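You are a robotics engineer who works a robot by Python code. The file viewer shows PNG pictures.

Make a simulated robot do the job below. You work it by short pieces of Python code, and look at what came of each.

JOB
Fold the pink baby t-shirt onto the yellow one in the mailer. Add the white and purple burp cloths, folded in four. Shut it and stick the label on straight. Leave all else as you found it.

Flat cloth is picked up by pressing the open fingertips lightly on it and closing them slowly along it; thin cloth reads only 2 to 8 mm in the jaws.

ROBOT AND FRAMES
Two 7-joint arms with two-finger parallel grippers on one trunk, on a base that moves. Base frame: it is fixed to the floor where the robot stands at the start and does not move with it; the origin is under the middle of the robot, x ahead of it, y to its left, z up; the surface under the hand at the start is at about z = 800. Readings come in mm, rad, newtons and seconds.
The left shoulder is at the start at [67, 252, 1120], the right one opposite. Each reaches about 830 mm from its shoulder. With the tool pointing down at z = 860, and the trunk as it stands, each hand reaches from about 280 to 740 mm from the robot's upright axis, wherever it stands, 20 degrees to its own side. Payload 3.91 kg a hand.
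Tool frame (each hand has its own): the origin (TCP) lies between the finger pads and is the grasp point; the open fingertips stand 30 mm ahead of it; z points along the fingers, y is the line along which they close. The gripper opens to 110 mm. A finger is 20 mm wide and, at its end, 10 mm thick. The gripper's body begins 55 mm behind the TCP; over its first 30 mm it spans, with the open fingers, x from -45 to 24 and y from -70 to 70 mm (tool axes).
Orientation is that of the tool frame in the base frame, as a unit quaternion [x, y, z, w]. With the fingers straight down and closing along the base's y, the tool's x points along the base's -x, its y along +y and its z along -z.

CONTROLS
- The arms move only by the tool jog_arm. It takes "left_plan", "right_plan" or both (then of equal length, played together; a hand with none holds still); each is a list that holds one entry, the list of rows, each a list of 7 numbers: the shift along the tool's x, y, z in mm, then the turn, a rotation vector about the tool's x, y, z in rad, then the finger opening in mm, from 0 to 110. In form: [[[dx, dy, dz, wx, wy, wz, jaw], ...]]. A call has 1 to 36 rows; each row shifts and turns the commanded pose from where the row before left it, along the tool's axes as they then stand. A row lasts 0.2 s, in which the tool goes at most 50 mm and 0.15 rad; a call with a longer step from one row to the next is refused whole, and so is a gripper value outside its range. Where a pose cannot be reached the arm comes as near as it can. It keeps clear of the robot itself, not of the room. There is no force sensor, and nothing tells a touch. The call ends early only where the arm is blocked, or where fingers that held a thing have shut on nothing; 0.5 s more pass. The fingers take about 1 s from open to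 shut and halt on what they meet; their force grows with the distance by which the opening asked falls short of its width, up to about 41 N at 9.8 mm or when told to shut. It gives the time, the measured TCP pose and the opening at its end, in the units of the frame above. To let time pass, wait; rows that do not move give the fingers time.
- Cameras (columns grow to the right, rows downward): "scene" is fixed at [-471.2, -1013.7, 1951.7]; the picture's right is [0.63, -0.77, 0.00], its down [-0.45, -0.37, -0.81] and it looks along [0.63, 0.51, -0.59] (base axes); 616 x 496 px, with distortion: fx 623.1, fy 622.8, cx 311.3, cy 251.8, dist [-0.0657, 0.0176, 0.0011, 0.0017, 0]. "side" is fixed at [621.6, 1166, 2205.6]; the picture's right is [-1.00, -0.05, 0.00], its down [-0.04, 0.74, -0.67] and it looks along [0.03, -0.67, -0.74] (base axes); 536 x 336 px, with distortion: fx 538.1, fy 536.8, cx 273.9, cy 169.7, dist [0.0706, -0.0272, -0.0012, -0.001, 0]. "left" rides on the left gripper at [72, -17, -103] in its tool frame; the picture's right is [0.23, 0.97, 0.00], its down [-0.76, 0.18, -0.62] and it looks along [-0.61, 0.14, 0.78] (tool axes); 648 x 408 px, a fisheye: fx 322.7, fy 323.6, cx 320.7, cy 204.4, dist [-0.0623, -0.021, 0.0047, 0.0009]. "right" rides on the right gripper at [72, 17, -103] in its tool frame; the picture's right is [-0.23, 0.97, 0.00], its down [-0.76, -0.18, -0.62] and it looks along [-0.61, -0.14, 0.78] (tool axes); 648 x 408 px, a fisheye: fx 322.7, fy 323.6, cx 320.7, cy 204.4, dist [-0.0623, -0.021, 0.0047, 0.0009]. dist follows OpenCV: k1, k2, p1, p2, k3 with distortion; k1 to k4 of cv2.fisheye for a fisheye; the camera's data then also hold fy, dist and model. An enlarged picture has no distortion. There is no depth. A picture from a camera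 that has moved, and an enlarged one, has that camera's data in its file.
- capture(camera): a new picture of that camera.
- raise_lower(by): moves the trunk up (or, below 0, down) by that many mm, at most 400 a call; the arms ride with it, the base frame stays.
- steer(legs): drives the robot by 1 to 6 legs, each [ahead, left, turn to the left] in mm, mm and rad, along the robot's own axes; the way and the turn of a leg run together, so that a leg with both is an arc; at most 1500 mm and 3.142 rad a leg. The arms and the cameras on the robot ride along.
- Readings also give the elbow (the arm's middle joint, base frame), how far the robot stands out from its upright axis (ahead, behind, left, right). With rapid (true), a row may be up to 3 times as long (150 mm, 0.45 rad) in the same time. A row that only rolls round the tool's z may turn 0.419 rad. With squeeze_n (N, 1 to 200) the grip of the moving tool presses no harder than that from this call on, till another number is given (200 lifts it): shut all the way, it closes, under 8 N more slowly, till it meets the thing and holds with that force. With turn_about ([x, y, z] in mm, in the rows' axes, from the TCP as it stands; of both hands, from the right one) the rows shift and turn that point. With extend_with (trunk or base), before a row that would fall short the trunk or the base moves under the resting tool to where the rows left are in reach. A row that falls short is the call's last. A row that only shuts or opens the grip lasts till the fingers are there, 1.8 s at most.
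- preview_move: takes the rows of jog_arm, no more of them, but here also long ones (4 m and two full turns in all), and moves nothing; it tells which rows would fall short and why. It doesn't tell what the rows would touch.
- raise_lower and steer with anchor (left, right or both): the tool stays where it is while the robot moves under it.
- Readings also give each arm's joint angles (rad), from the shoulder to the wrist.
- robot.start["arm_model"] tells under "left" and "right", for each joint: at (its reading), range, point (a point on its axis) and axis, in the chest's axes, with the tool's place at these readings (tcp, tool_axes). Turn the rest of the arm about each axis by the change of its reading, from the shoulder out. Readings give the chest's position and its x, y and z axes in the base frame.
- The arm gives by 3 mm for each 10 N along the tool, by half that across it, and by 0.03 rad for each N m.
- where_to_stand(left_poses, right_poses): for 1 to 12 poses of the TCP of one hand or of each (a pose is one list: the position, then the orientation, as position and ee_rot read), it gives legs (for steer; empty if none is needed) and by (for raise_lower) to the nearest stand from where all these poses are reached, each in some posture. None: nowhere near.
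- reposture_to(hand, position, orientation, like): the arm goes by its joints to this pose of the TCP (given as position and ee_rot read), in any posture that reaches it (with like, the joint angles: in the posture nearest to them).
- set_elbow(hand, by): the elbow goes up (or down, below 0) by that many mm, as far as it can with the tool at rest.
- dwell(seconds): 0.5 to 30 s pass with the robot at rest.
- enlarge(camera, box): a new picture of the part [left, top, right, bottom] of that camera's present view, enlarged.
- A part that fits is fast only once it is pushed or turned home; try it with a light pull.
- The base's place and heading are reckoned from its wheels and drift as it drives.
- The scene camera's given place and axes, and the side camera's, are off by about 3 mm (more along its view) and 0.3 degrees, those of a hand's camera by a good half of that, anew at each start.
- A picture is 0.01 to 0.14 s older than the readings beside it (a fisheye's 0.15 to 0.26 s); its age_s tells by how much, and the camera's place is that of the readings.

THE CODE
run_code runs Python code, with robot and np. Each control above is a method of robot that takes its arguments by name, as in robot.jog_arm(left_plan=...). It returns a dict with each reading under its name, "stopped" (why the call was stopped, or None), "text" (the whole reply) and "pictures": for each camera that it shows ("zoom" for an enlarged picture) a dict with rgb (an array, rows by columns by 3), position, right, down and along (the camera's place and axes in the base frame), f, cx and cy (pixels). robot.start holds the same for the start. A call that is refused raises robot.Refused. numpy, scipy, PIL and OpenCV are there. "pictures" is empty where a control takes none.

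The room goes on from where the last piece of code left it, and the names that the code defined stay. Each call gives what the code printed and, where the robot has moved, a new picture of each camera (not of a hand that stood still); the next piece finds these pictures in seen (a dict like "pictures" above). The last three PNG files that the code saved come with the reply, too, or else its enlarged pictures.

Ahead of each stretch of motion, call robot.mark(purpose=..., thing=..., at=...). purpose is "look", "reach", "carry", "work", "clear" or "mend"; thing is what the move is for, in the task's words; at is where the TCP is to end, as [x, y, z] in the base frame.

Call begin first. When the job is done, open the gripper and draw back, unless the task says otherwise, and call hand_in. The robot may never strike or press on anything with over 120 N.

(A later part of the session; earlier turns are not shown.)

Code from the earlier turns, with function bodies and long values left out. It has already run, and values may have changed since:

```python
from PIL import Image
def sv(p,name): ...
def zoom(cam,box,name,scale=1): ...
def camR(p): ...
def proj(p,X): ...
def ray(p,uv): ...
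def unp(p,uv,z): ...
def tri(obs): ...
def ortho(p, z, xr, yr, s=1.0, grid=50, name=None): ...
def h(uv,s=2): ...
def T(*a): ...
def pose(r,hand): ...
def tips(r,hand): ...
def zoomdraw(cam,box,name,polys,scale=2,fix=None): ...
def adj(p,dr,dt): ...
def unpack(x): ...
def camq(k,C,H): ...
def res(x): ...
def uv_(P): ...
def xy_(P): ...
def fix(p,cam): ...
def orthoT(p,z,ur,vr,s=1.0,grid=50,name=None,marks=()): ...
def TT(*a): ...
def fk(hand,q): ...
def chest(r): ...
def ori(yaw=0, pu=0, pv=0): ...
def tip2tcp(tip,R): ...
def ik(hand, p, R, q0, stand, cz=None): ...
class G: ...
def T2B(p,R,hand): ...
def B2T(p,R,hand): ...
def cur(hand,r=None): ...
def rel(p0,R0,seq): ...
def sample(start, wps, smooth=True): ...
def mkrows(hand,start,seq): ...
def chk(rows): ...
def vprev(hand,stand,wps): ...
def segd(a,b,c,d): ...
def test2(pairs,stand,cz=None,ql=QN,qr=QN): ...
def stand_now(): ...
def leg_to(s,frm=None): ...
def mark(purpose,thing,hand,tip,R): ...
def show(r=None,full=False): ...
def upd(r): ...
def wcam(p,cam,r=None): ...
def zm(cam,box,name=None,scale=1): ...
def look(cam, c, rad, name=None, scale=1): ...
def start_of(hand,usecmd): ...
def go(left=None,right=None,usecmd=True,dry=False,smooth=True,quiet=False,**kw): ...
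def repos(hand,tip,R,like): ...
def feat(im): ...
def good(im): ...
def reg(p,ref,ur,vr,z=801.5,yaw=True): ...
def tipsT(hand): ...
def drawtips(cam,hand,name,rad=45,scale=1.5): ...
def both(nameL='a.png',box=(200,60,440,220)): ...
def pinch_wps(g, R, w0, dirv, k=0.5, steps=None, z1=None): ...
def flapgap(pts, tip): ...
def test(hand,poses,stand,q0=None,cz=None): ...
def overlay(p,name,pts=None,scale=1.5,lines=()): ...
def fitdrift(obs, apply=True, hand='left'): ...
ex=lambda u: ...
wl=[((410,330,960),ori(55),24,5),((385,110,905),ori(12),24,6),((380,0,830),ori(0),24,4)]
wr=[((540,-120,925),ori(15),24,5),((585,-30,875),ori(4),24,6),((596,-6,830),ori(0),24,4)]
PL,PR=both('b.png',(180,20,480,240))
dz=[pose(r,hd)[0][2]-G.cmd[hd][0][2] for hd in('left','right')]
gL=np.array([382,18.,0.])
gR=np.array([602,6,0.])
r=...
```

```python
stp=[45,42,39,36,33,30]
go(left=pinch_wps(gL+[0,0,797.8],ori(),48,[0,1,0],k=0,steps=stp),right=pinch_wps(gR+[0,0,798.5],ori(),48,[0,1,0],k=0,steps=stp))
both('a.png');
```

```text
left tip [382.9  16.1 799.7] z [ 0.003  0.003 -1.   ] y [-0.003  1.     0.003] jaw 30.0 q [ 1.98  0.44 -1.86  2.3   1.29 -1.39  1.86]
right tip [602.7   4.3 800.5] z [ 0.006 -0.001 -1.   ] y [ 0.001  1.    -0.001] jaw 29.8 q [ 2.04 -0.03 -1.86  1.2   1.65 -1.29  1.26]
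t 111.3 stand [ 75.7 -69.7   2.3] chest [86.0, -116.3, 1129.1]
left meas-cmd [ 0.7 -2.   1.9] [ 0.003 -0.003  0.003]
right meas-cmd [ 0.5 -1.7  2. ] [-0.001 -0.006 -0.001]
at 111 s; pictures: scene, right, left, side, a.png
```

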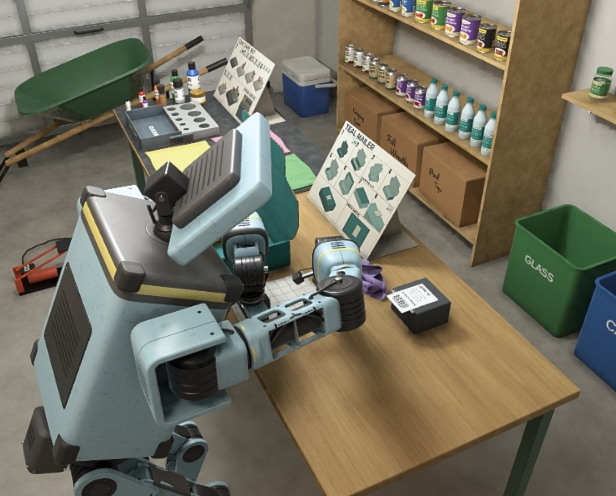

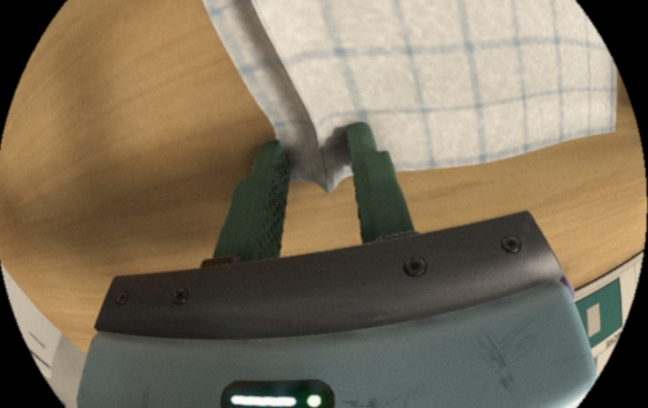

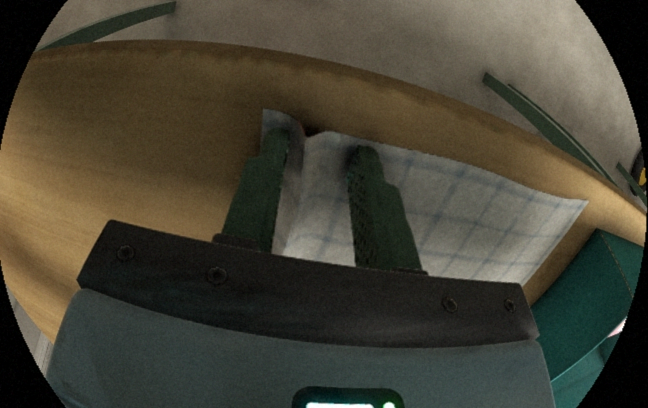

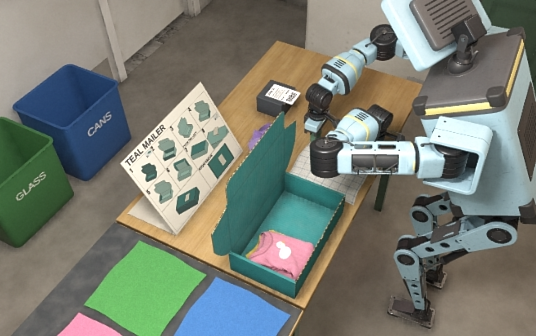

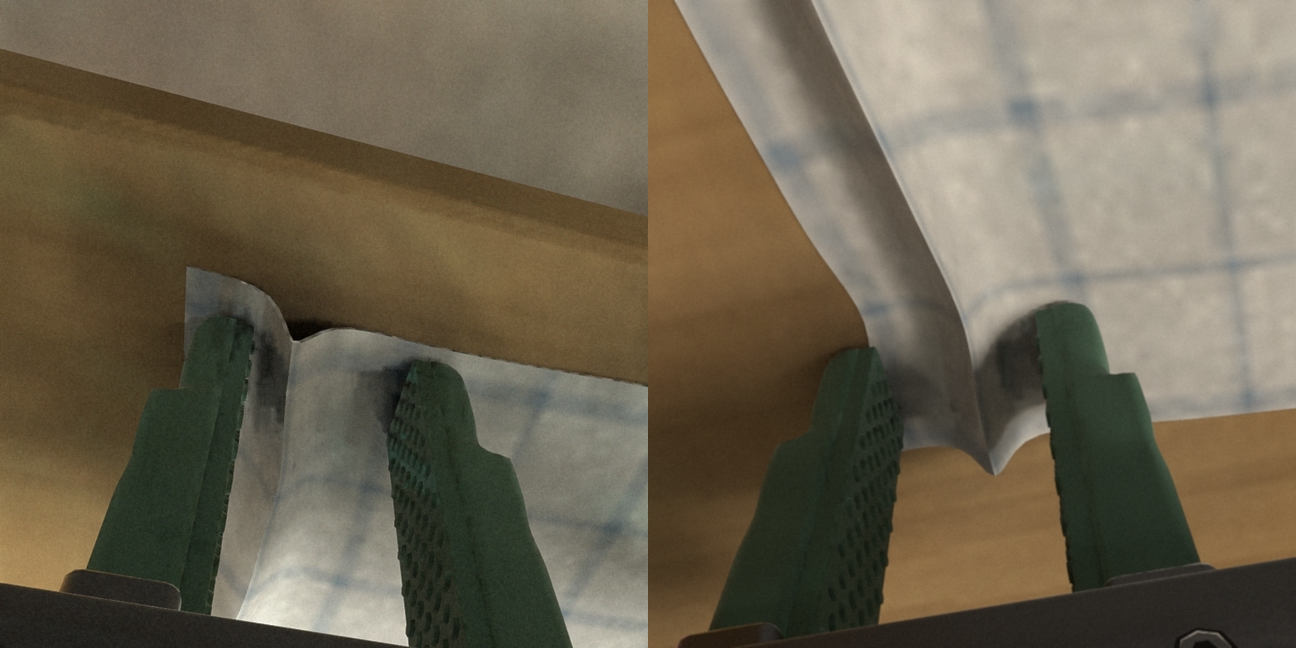

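```python
stp=[25,20,16,12,6,0,0]
mark('reach','white burp cloth','left',gL+[0,0,798],ori())
r=go(left=pinch_wps(gL+[0,0,798],ori(),30,[0,1,0],k=0,steps=stp),right=pinch_wps(gR+[0,0,798.7],ori(),30,[0,1,0],k=0,steps=stp))
both('a.png')
Cc=look('side',(490,105,800),160); Rr=zm('right',(200,0,640,220));Ll=zm('left',(200,40,640,300))
Image.fromarray(np.hstack([orthoT(p,799.5,(330,650),(-50,260),1.7,20) for p in(Ll,Cc,Rr)])).save('b.png')
```

```text
left tip [382.6  16.3 799.7] z [ 0.003 -0.003 -1.   ] y [-0.001  1.    -0.003] jaw 1.9 q [ 1.99  0.44 -1.87  2.31  1.29 -1.37  1.86]
right tip [602.3   4.8 800.6] z [ 0.005  0.003 -1.   ] y [0.003 1.    0.003] jaw 1.9 q [ 2.04 -0.03 -1.86  1.2   1.65 -1.29  1.27]
t 118.8 stand [ 75.7 -69.7   2.3] chest [85.9, -116.3, 1129.8]
left meas-cmd [ 0.5 -1.6  1.7] [-0.003 -0.003  0.001]
right meas-cmd [ 0.2 -1.3  1.9] [ 0.003 -0.005 -0.003]
at 119 s; pictures: scene, right, left, side, a.png, b.png
```

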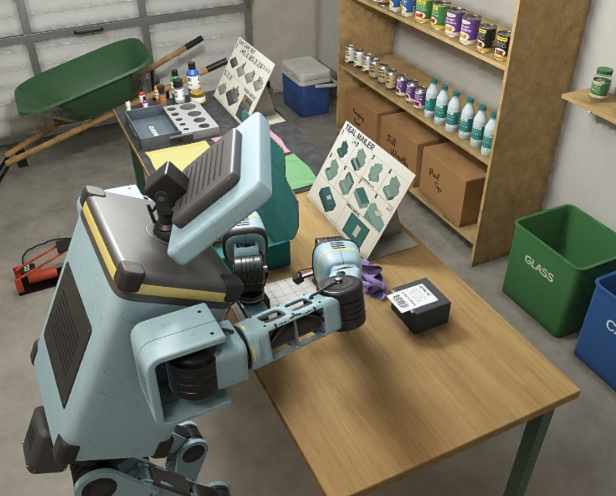

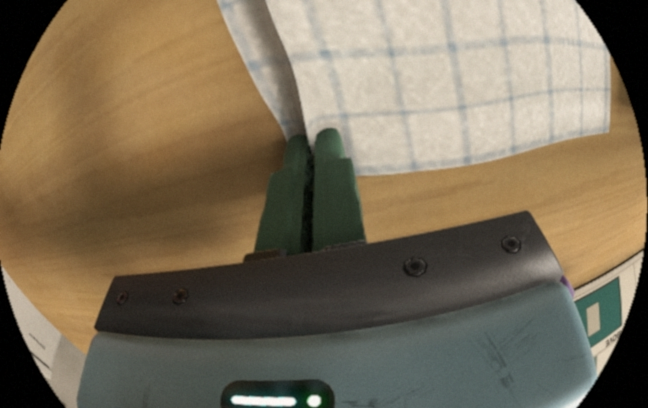

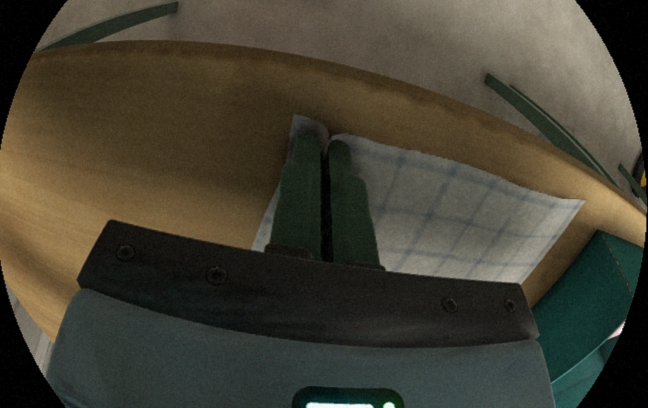

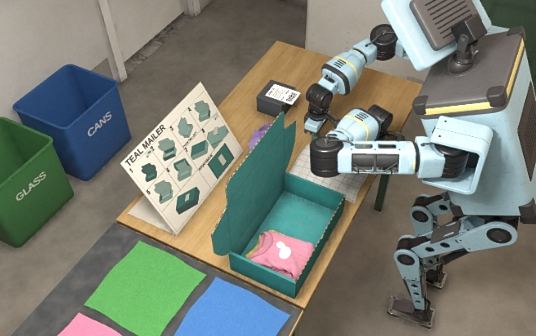

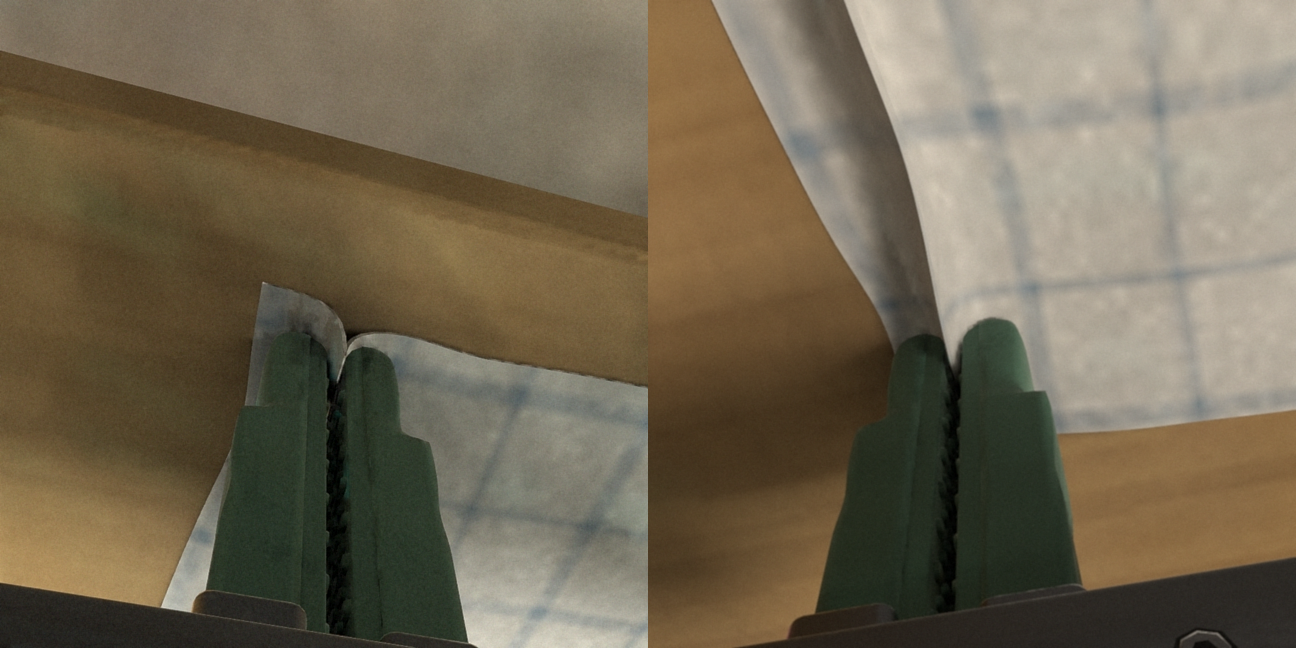

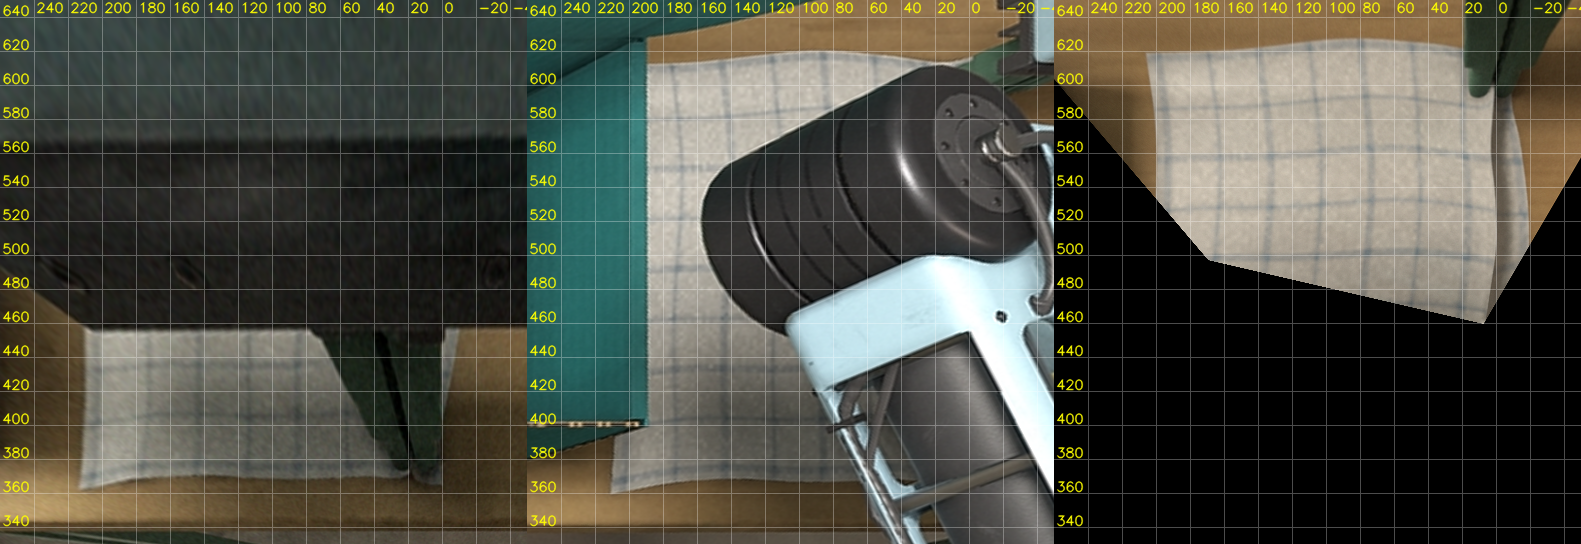

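```python
wl=[((383,0,806),ori(),0,2),((385,-165,808),ori(),0,7),((385,-188,808),ori(),0,2)]
wr=[((604,-12,807),ori(),0,2),((608,-172,809),ori(),0,7),((608,-195,809),ori(),0,2)]
if 'every row' in go(left=wl,right=wr,dry=True)['text']:
    mark('work','white burp cloth','left',wl[-1][0],ori())
    go(left=wl,right=wr)
    Cc=look('side',(490,-90,800),160); Rr=zm('right',(200,0,648,260));Ll=zm('left',(200,40,640,300))
    Image.fromarray(np.hstack([orthoT(p,799.5,(330,650),(-250,60),1.7,20) for p in(Ll,Cc,Rr)])).save('b.png')
```

```text
left 11 rows, max step (np.float64(28.6), np.float64(0.0))
right 11 rows, max step (np.float64(27.6), np.float64(0.0))
every row is in reach
left tip [ 386.1 -189.4  808.3] z [ 0.008 -0.    -1.   ] y [-0.001  1.    -0.   ] jaw 1.9 q [ 1.94 -0.18 -1.75  1.74  1.41 -1.44  1.91]
right tip [ 607.9 -197.   808.8] z [-0.     0.002 -1.   ] y [0.003 1.    0.002] jaw 1.9 q [ 2.12  0.52 -1.92  1.65  1.59 -1.24  1.15]
t 121.5 stand [ 75.7 -69.8   2.3] chest [86.4, -116.4, 1129.5]
left meas-cmd [ 0.8 -1.4  0.3] [-0.    -0.008  0.001]
right meas-cmd [-0.1 -2.  -0.2] [ 0.002  0.    -0.003]
at 122 s; pictures: scene, right, left, side, b.png
```

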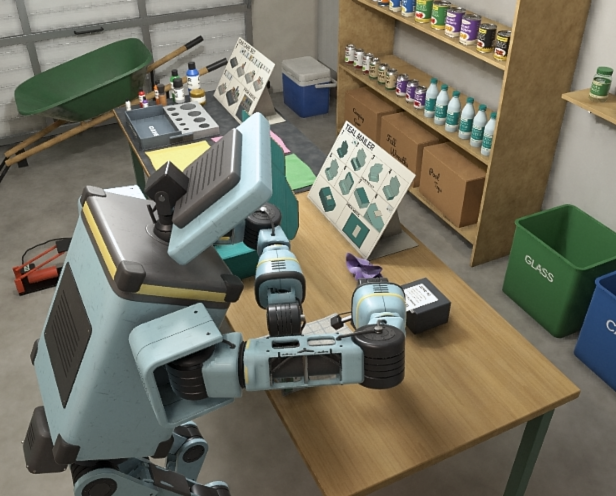

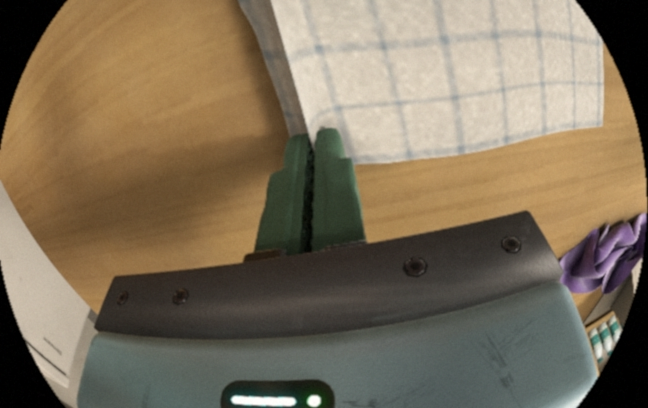

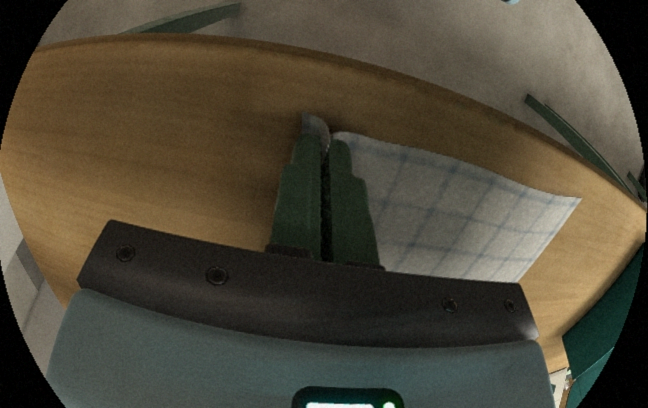

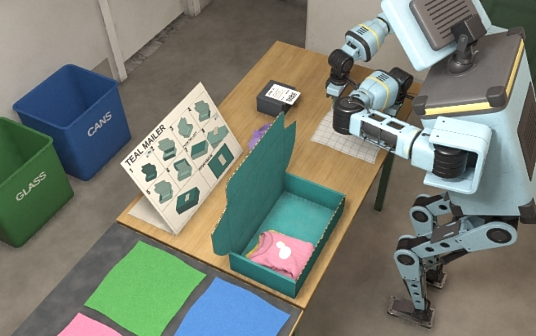

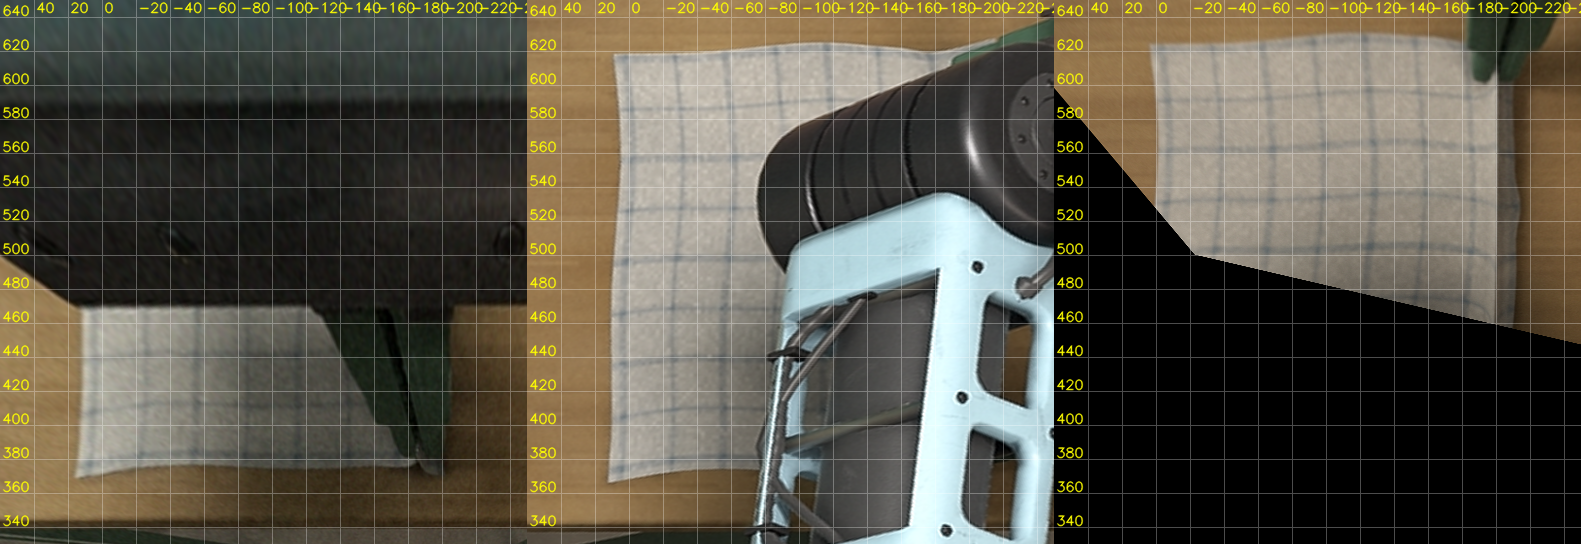

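```python
wl=[((385,-168,845),ori(0,0,0),0,3),((385,-112,878),ori(0,0,-8),0,3),((385,-58,850),ori(0,0,-18),0,3),((385,-35,808),ori(0,0,-24),0,4)]
wr=[((608,-177,845),ori(0,0,0),0,3),((608,-122,878),ori(0,3,-6),0,3),((608,-69,850),ori(0,5,-14),0,3),((608,-46,809),ori(0,5,-18),0,4)]
if 'every row' in go(left=wl,right=wr,dry=True)['text']:
    mark('work','white burp cloth','left',wl[-1][0],wl[-1][1])
    go(left=wl,right=wr)
    Cc=look('side',(490,-50,800),160); Ll,Rr=both('a.png',(140,10,500,260))
    Image.fromarray(np.hstack([orthoT(p,802,(330,650),(-170,60),2,20) for p in(Ll,Cc,Rr)])).save('b.png')
```

```text
left 13 rows, max step (np.float64(25.7), np.float64(0.058))
right 13 rows, max step (np.float64(25.3), np.float64(0.048))
every row is in reach
left tip [385.5 -36.  808.1] z [ 0.002 -0.401 -0.916] y [ 0.003  0.916 -0.401] jaw 1.9 q [ 1.78  0.61 -1.71  2.35  1.12 -1.12  1.74]
right tip [608.9 -46.7 808.5] z [ 0.088 -0.306 -0.948] y [ 0.     0.952 -0.307] jaw 1.9 q [ 2.1  -0.09 -1.98  1.2   1.59 -1.48  1.31]
t 125.3 stand [ 75.7 -69.7   2.3] chest [86.3, -116.2, 1130.5]
left meas-cmd [ 0.4 -1.2  0.2] [ 0.006 -0.003 -0.002]
right meas-cmd [ 0.8 -0.8 -0.5] [ 0.002 -0.     0.   ]
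at 125 s; pictures: scene, right, left, side, a.png, b.png
```

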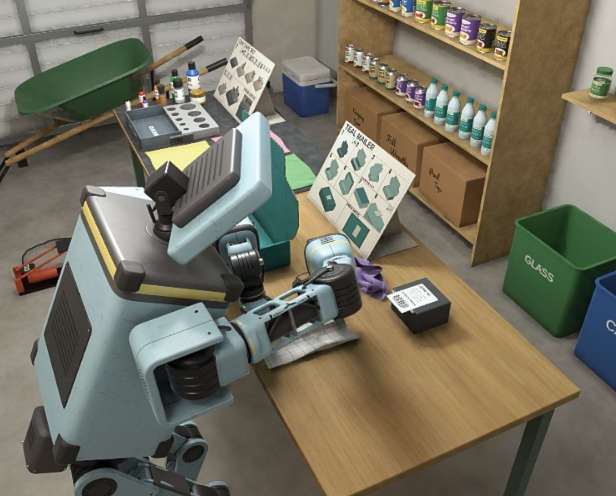

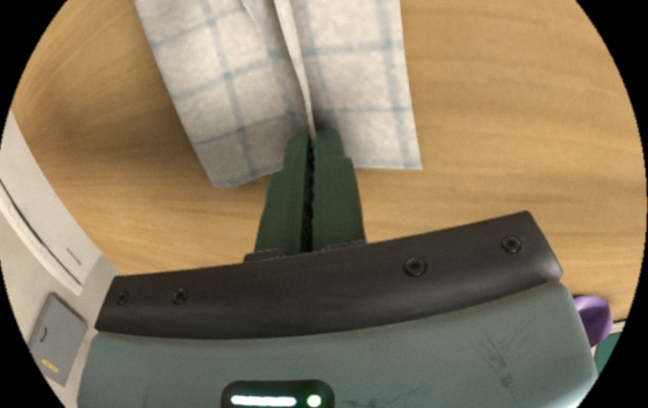

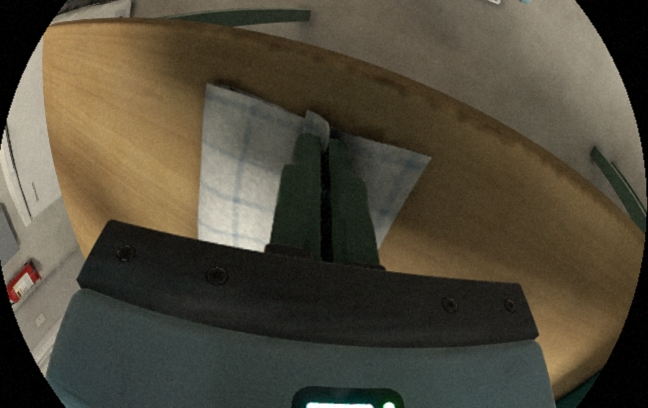

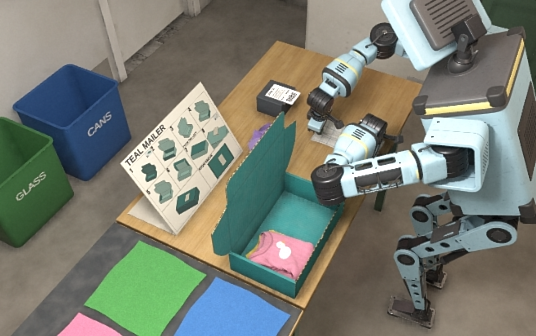

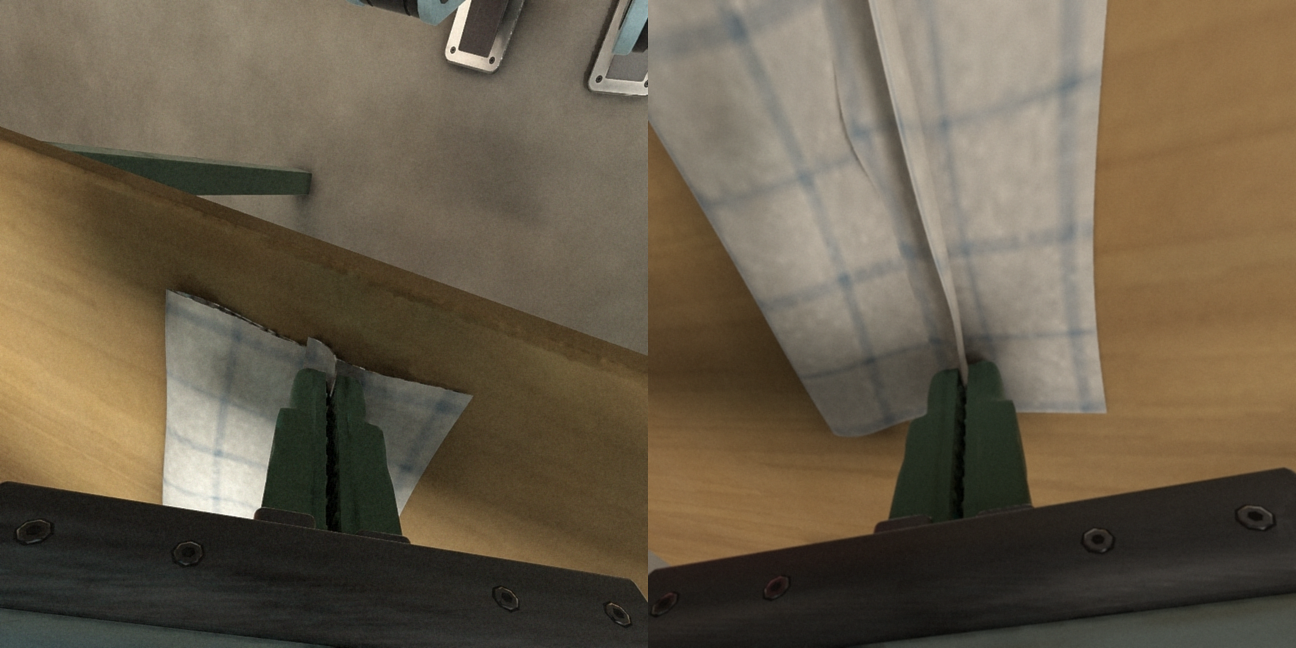

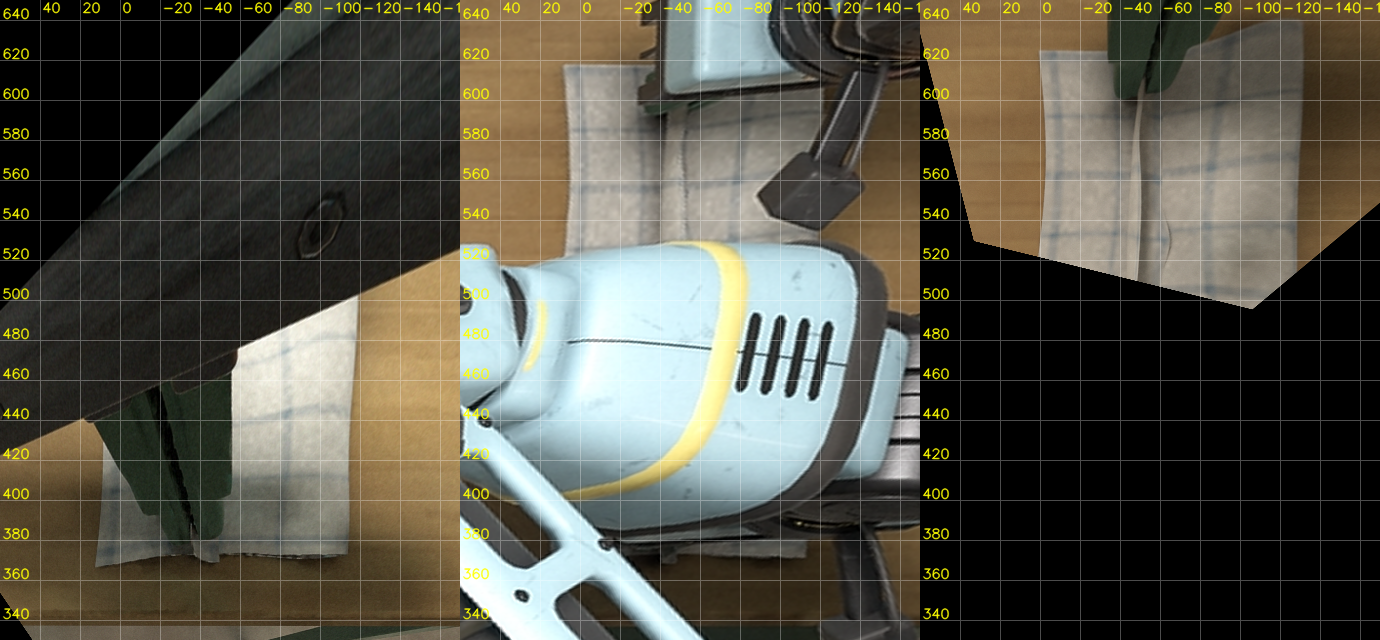

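```python
def stroke(u,v0,dz=0,pu=0):
    return [((u,v0+6,807+dz),ori(0,pu,-10),16,2),((u,v0+26,806.5+dz),ori(0,pu,4),26,3),((u,v0+72,806.5+dz),ori(0,pu,8),26,4)]
wl=stroke(385,-35)+[((385,48,850),ori(-15,0,3),40,3)]
wr=stroke(608,-46,1,3)+[((590,20,860),ori(15,0,3),40,3)]
if 'every row' in go(left=wl,right=wr,dry=True)['text']:
    mark('clear','white burp cloth','left',wl[-1][0],wl[-1][1])
    go(left=wl,right=wr)
    Cc=look('scene',(490,-50,800),160,'c.png',1.5); Ll,Rr=both('a.png',(100,0,460,260))
    Image.fromarray(np.hstack([orthoT(p,802,(330,650),(-170,60),2,20) for p in(Ll,Cc,Rr)])).save('b.png')
```

```text
left 12 rows, max step (np.float64(20.7), np.float64(0.122))
right 12 rows, max step (np.float64(26.3), np.float64(0.094))
every row is in reach
left tip [386.   46.8 850. ] z [-0.001  0.054 -0.999] y [0.257 0.965 0.052] jaw 39.8 q [ 2.05  0.53 -1.74  2.37  1.44 -1.51  1.55]
right tip [591.2  18.8 859.6] z [-0.004  0.056 -0.998] y [-0.259  0.964  0.055] jaw 39.8 q [ 2.12 -0.   -1.78  1.29  1.7  -1.34  1.04]
t 128.3 stand [ 75.7 -69.8   2.3] chest [86.8, -116.5, 1129.2]
left meas-cmd [ 1.  -1.2  0. ] [0.002 0.001 0.002]
right meas-cmd [ 1.3 -1.4 -0.4] [0.004 0.004 0.001]
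at 128 s; pictures: scene, right, left, side, c.png, a.png, b.png
```

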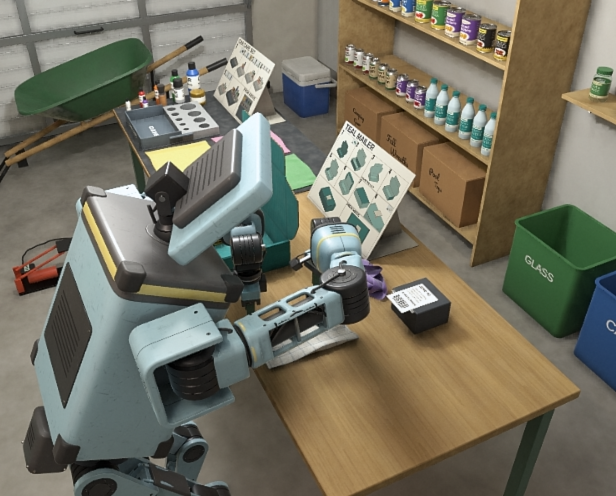

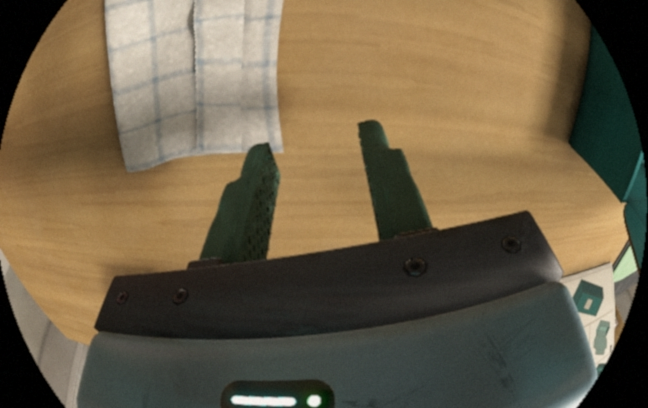

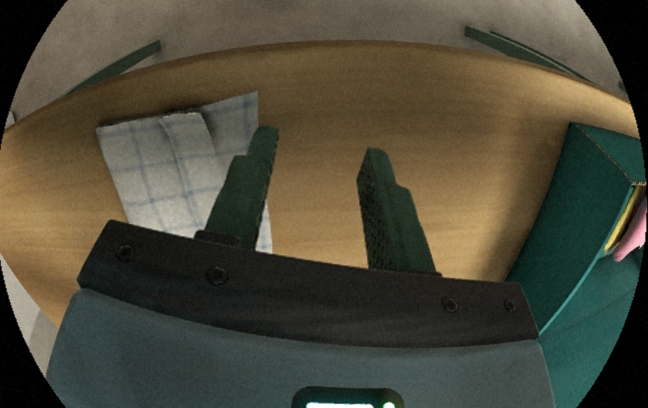

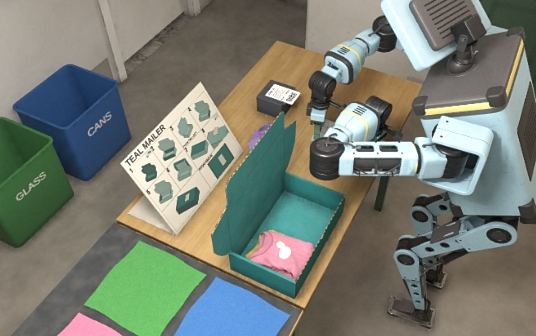

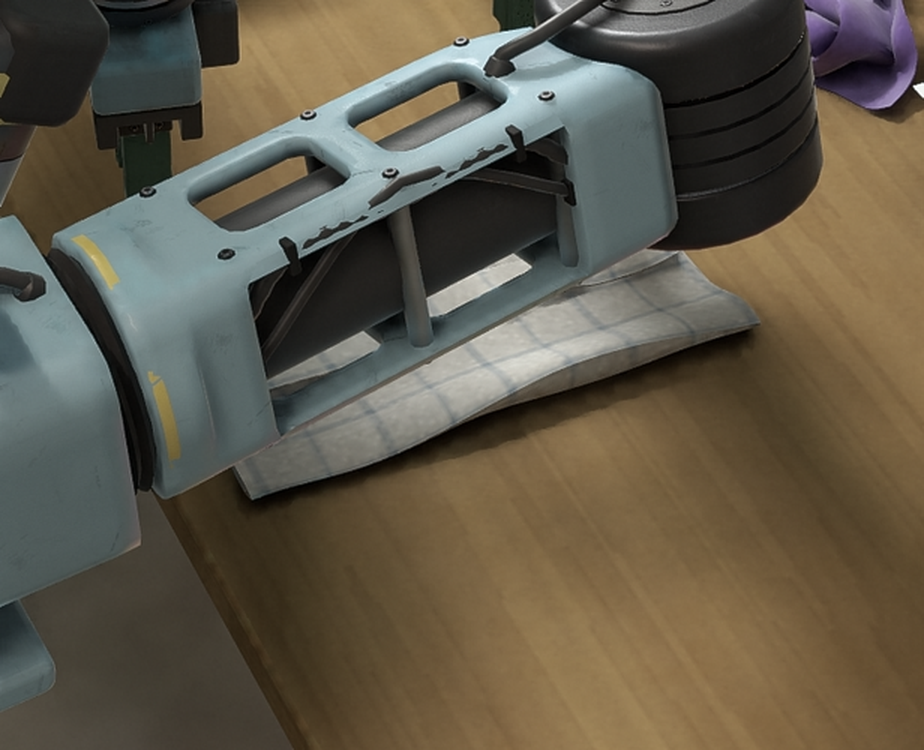

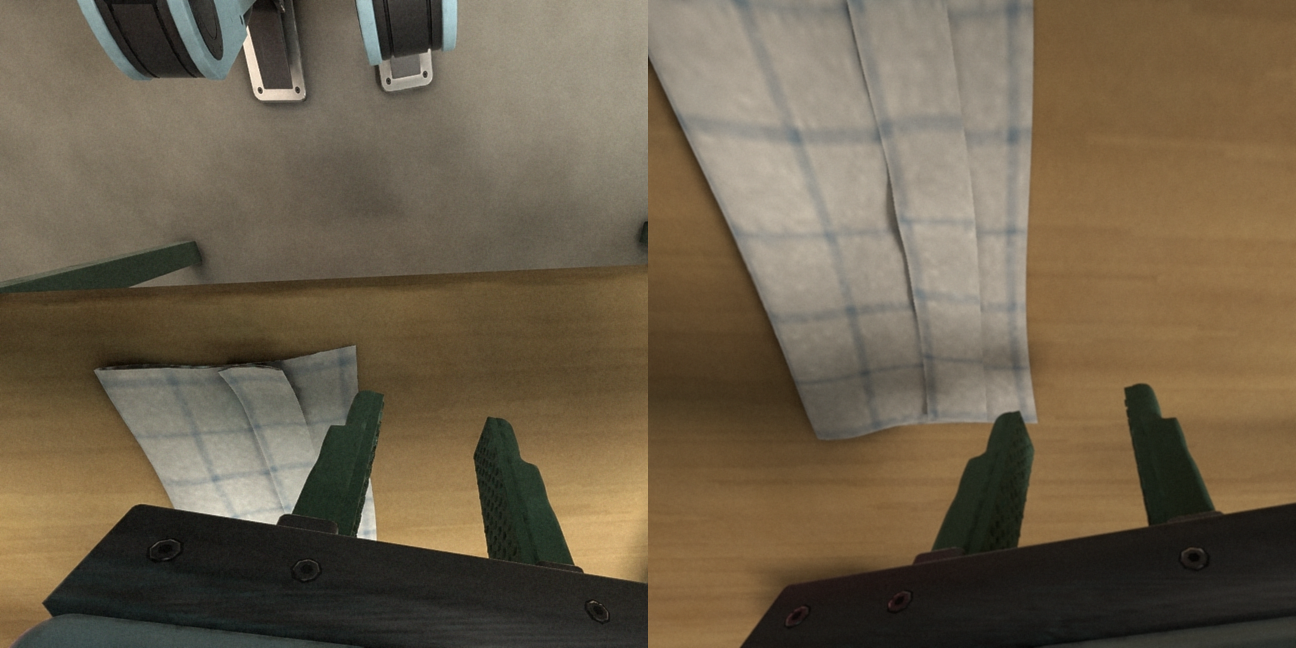

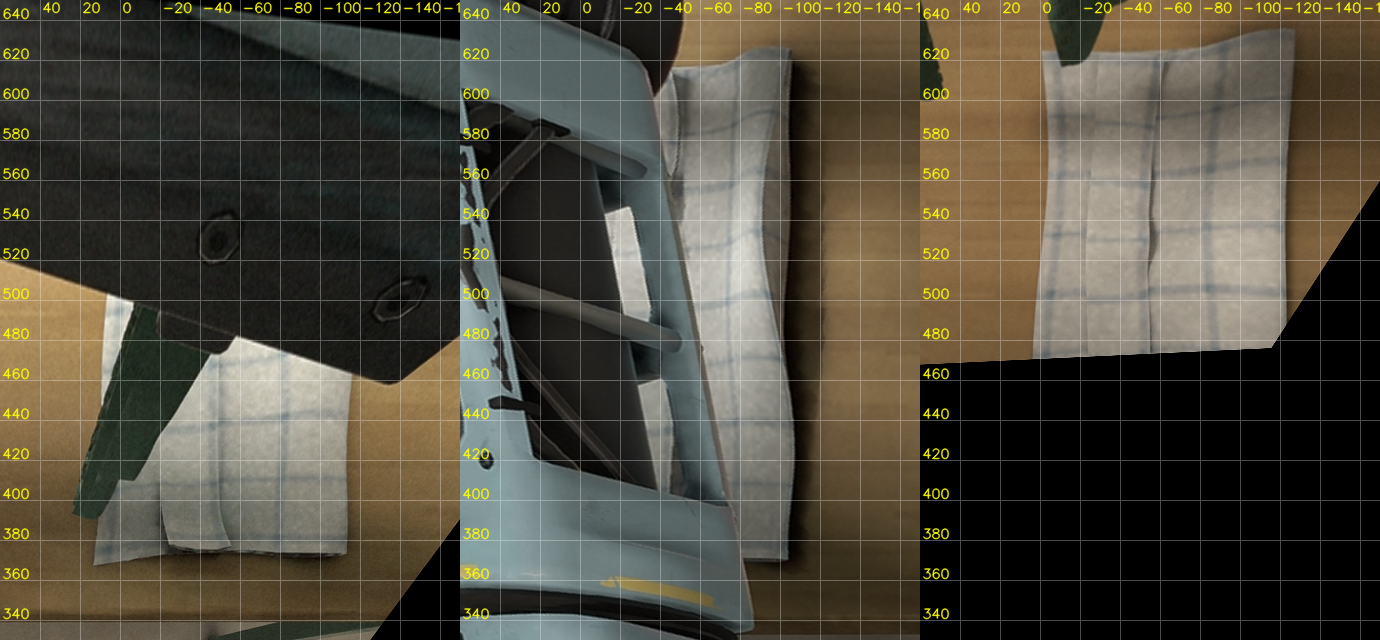

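```python
def spread(u,vin,z,gaps,dzs=0.5):
    # the -v finger stays with its inner face at vin; the +v finger moves out
    out=[]
    for g in gaps:
        t=np.degrees(dzs/(g+5)); out.append(((u,vin+g/2,z),ori(0,0,t),g,1))
    return out
zl,zr=799.7,800.6
wl=[((402,-40,828),ori(0,0,1.5),14,4)]+[(w[0],w[1],w[2],4) for w in spread(402,-59,zl,[14])]
wr=[((604,-50,829),ori(0,0,1.5),14,4)]+[(w[0],w[1],w[2],4) for w in spread(604,-69,zr,[14])]
if 'every row' in go(left=wl,right=wr,dry=True)['text']:
    mark('mend','white burp cloth','left',wl[-1][0],wl[-1][1])
    r=go(left=wl,right=wr); both('b.png')
    dz=[pose(r,hd)[0][2]-G.cmd[hd][0][2] for hd in('left','right')]
    if min(dz)>0.6:
        gs=[19,24,29,34,39,44]
        go(left=spread(402,-59,zl,gs),right=spread(604,-69,zr,gs)); both('a.png',(140,10,500,260))
```

```text
left 8 rows, max step (np.float64(31.3), np.float64(0.066))
right 8 rows, max step (np.float64(25.5), np.float64(0.066))
every row is in reach
left tip [402.8 -53.2 800.5] z [-0.     0.029 -1.   ] y [0.005 1.    0.029] jaw 13.9 q [ 1.92  0.22 -1.77  2.08  1.35 -1.46  1.84]
right tip [604.9 -62.8 801.4] z [ 0.003  0.023 -1.   ] y [0.003 1.    0.023] jaw 13.7 q [ 2.06  0.18 -1.87  1.41  1.62 -1.25  1.26]
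t 130.4 stand [ 75.7 -69.8   2.3] chest [86.2, -116.3, 1129.1]
left meas-cmd [ 0.8 -1.3  0.8] [ 0.002  0.    -0.005]
right meas-cmd [ 0.8 -0.7  0.8] [-0.003 -0.003 -0.003]
left tip [402.2 -38.3 800.5] z [ 0.002  0.011 -1.   ] y [0.001 1.    0.011] jaw 43.7 q [ 1.93  0.28 -1.79  2.13  1.33 -1.44  1.84]
right tip [604.6 -48.5 801.5] z [-0.004  0.007 -1.   ] y [0.003 1.    0.007] jaw 43.7 q [ 2.05  0.13 -1.86  1.36  1.63 -1.28  1.26]
t 132.2 stand [ 75.7 -69.8   2.3] chest [86.1, -116.3, 1130.3]
left meas-cmd [ 0.2 -1.3  0.8] [ 0.    -0.002 -0.001]
right meas-cmd [ 0.7 -1.5  0.9] [-0.003  0.004 -0.003]
at 132 s; pictures: scene, right, left, side, b.png, a.png
```

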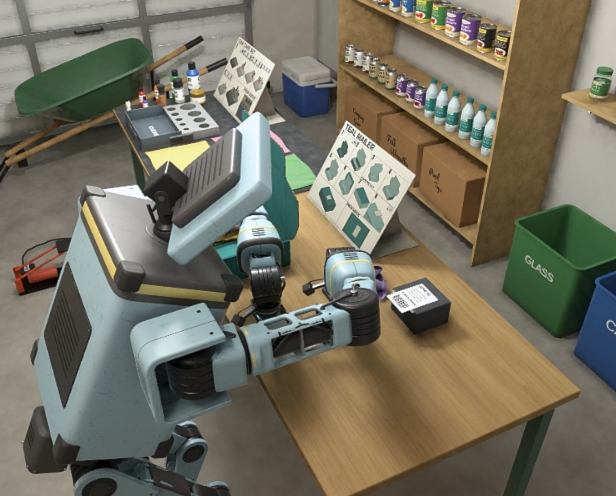

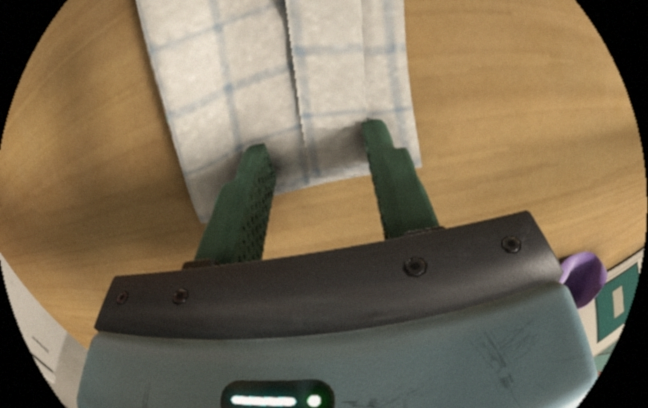

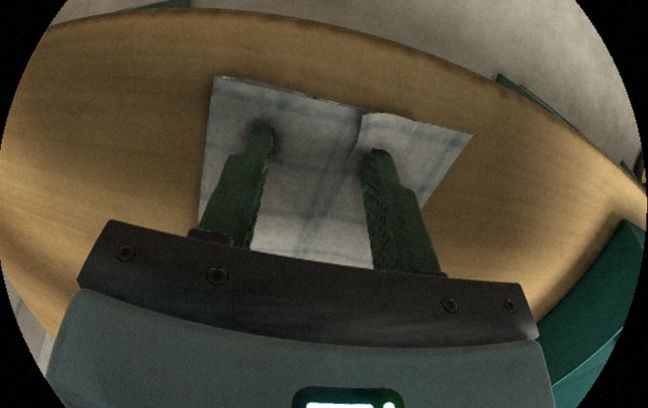

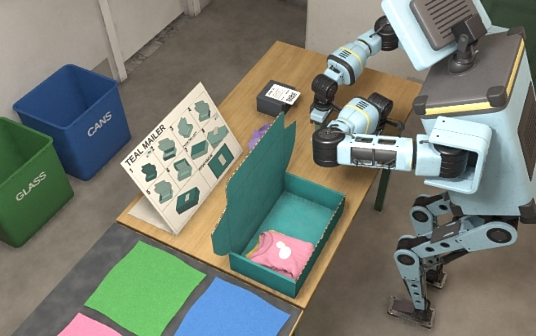

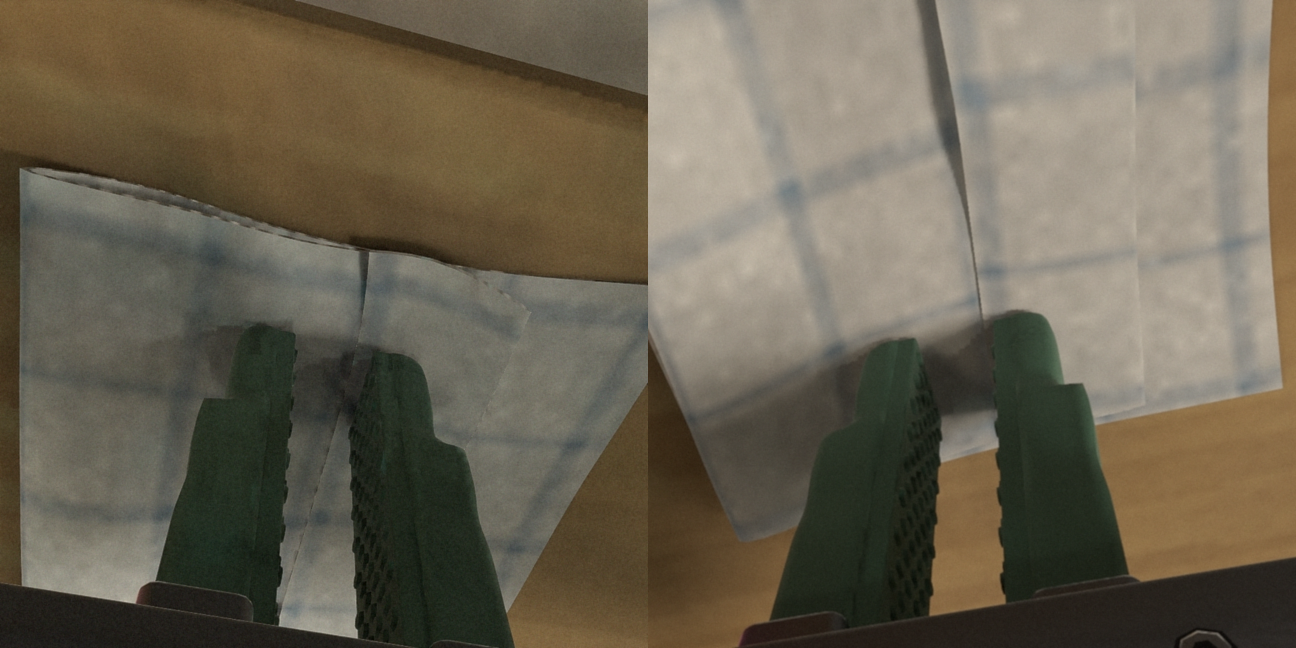

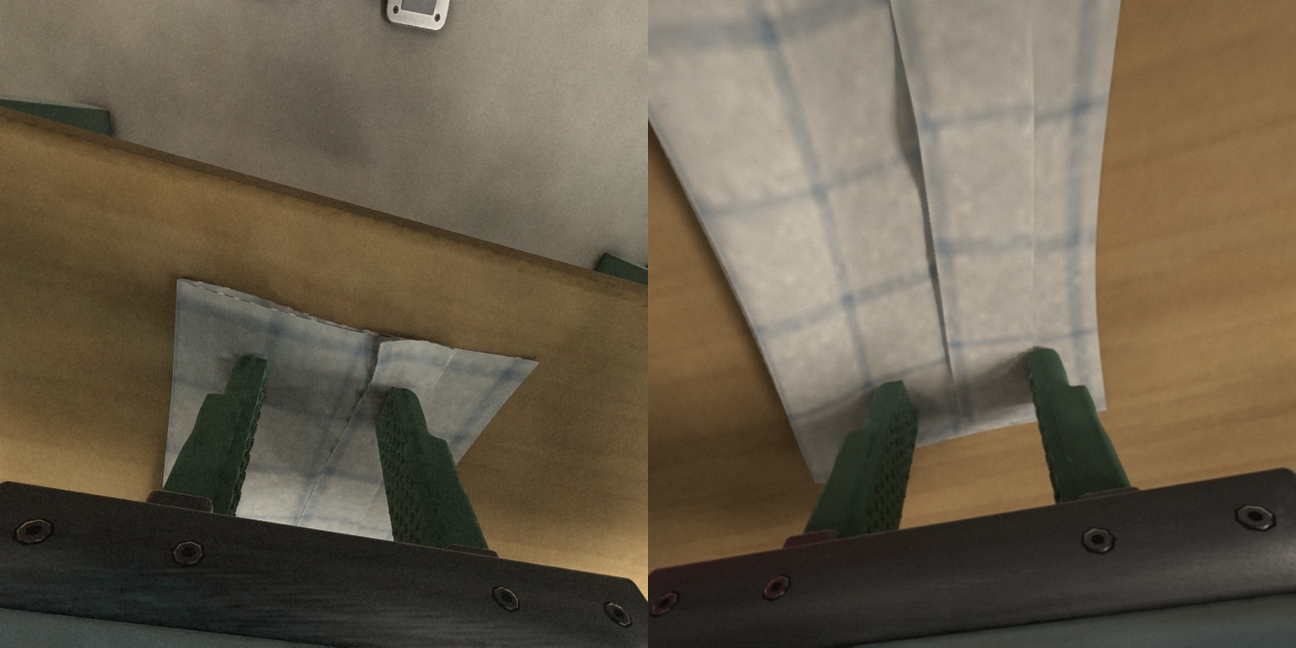

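```python
Rt=ori(0,0,-1.8)
r=go(right=[((604,-50,809),Rt,44,2),((604,-71,809),Rt,44,2),((604,-72,800.6),Rt,44,3)])
wl=[((402,-37,799.9),Rt,44,2),((402,-26,799.9),Rt,44,5)]
wr=[((604,-62,800.6),Rt,44,2),((604,-37,800.6),Rt,44,5)]
go(left=wl,right=wr); both('a.png',(140,10,500,260));
```

```text
left tip [402.2 -38.1 800.5] z [ 0.002  0.011 -1.   ] y [0.001 1.    0.011] jaw 43.7 q [ 1.94  0.28 -1.78  2.13  1.34 -1.44  1.84]
right tip [604.9 -73.  802.3] z [ 0.    -0.029 -1.   ] y [-0.005  1.    -0.029] jaw 43.7 q [ 2.08  0.17 -1.89  1.41  1.63 -1.28  1.26]
t 133.9 stand [ 75.7 -69.8   2.3] chest [86.2, -116.4, 1128.4]
right meas-cmd [ 0.9 -1.1  1.7] [ 0.003 -0.     0.005]
left tip [401.8 -27.2 801.2] z [-0.004 -0.03  -1.   ] y [ 0.001  1.    -0.03 ] jaw 43.7 q [ 1.93  0.34 -1.78  2.17  1.32 -1.41  1.82]
right tip [605.2 -37.9 802.1] z [-0.    -0.027 -1.   ] y [-0.005  1.    -0.027] jaw 43.4 q [ 2.06  0.08 -1.87  1.31  1.64 -1.3   1.26]
t 135.5 stand [ 75.7 -69.7   2.3] chest [86.2, -116.2, 1128.3]
left meas-cmd [-0.1 -1.3  1.3] [ 0.002  0.004 -0.001]
right meas-cmd [ 1.2 -1.1  1.5] [0.005 0.    0.005]
at 136 s; pictures: scene, right, left, side, a.png
```

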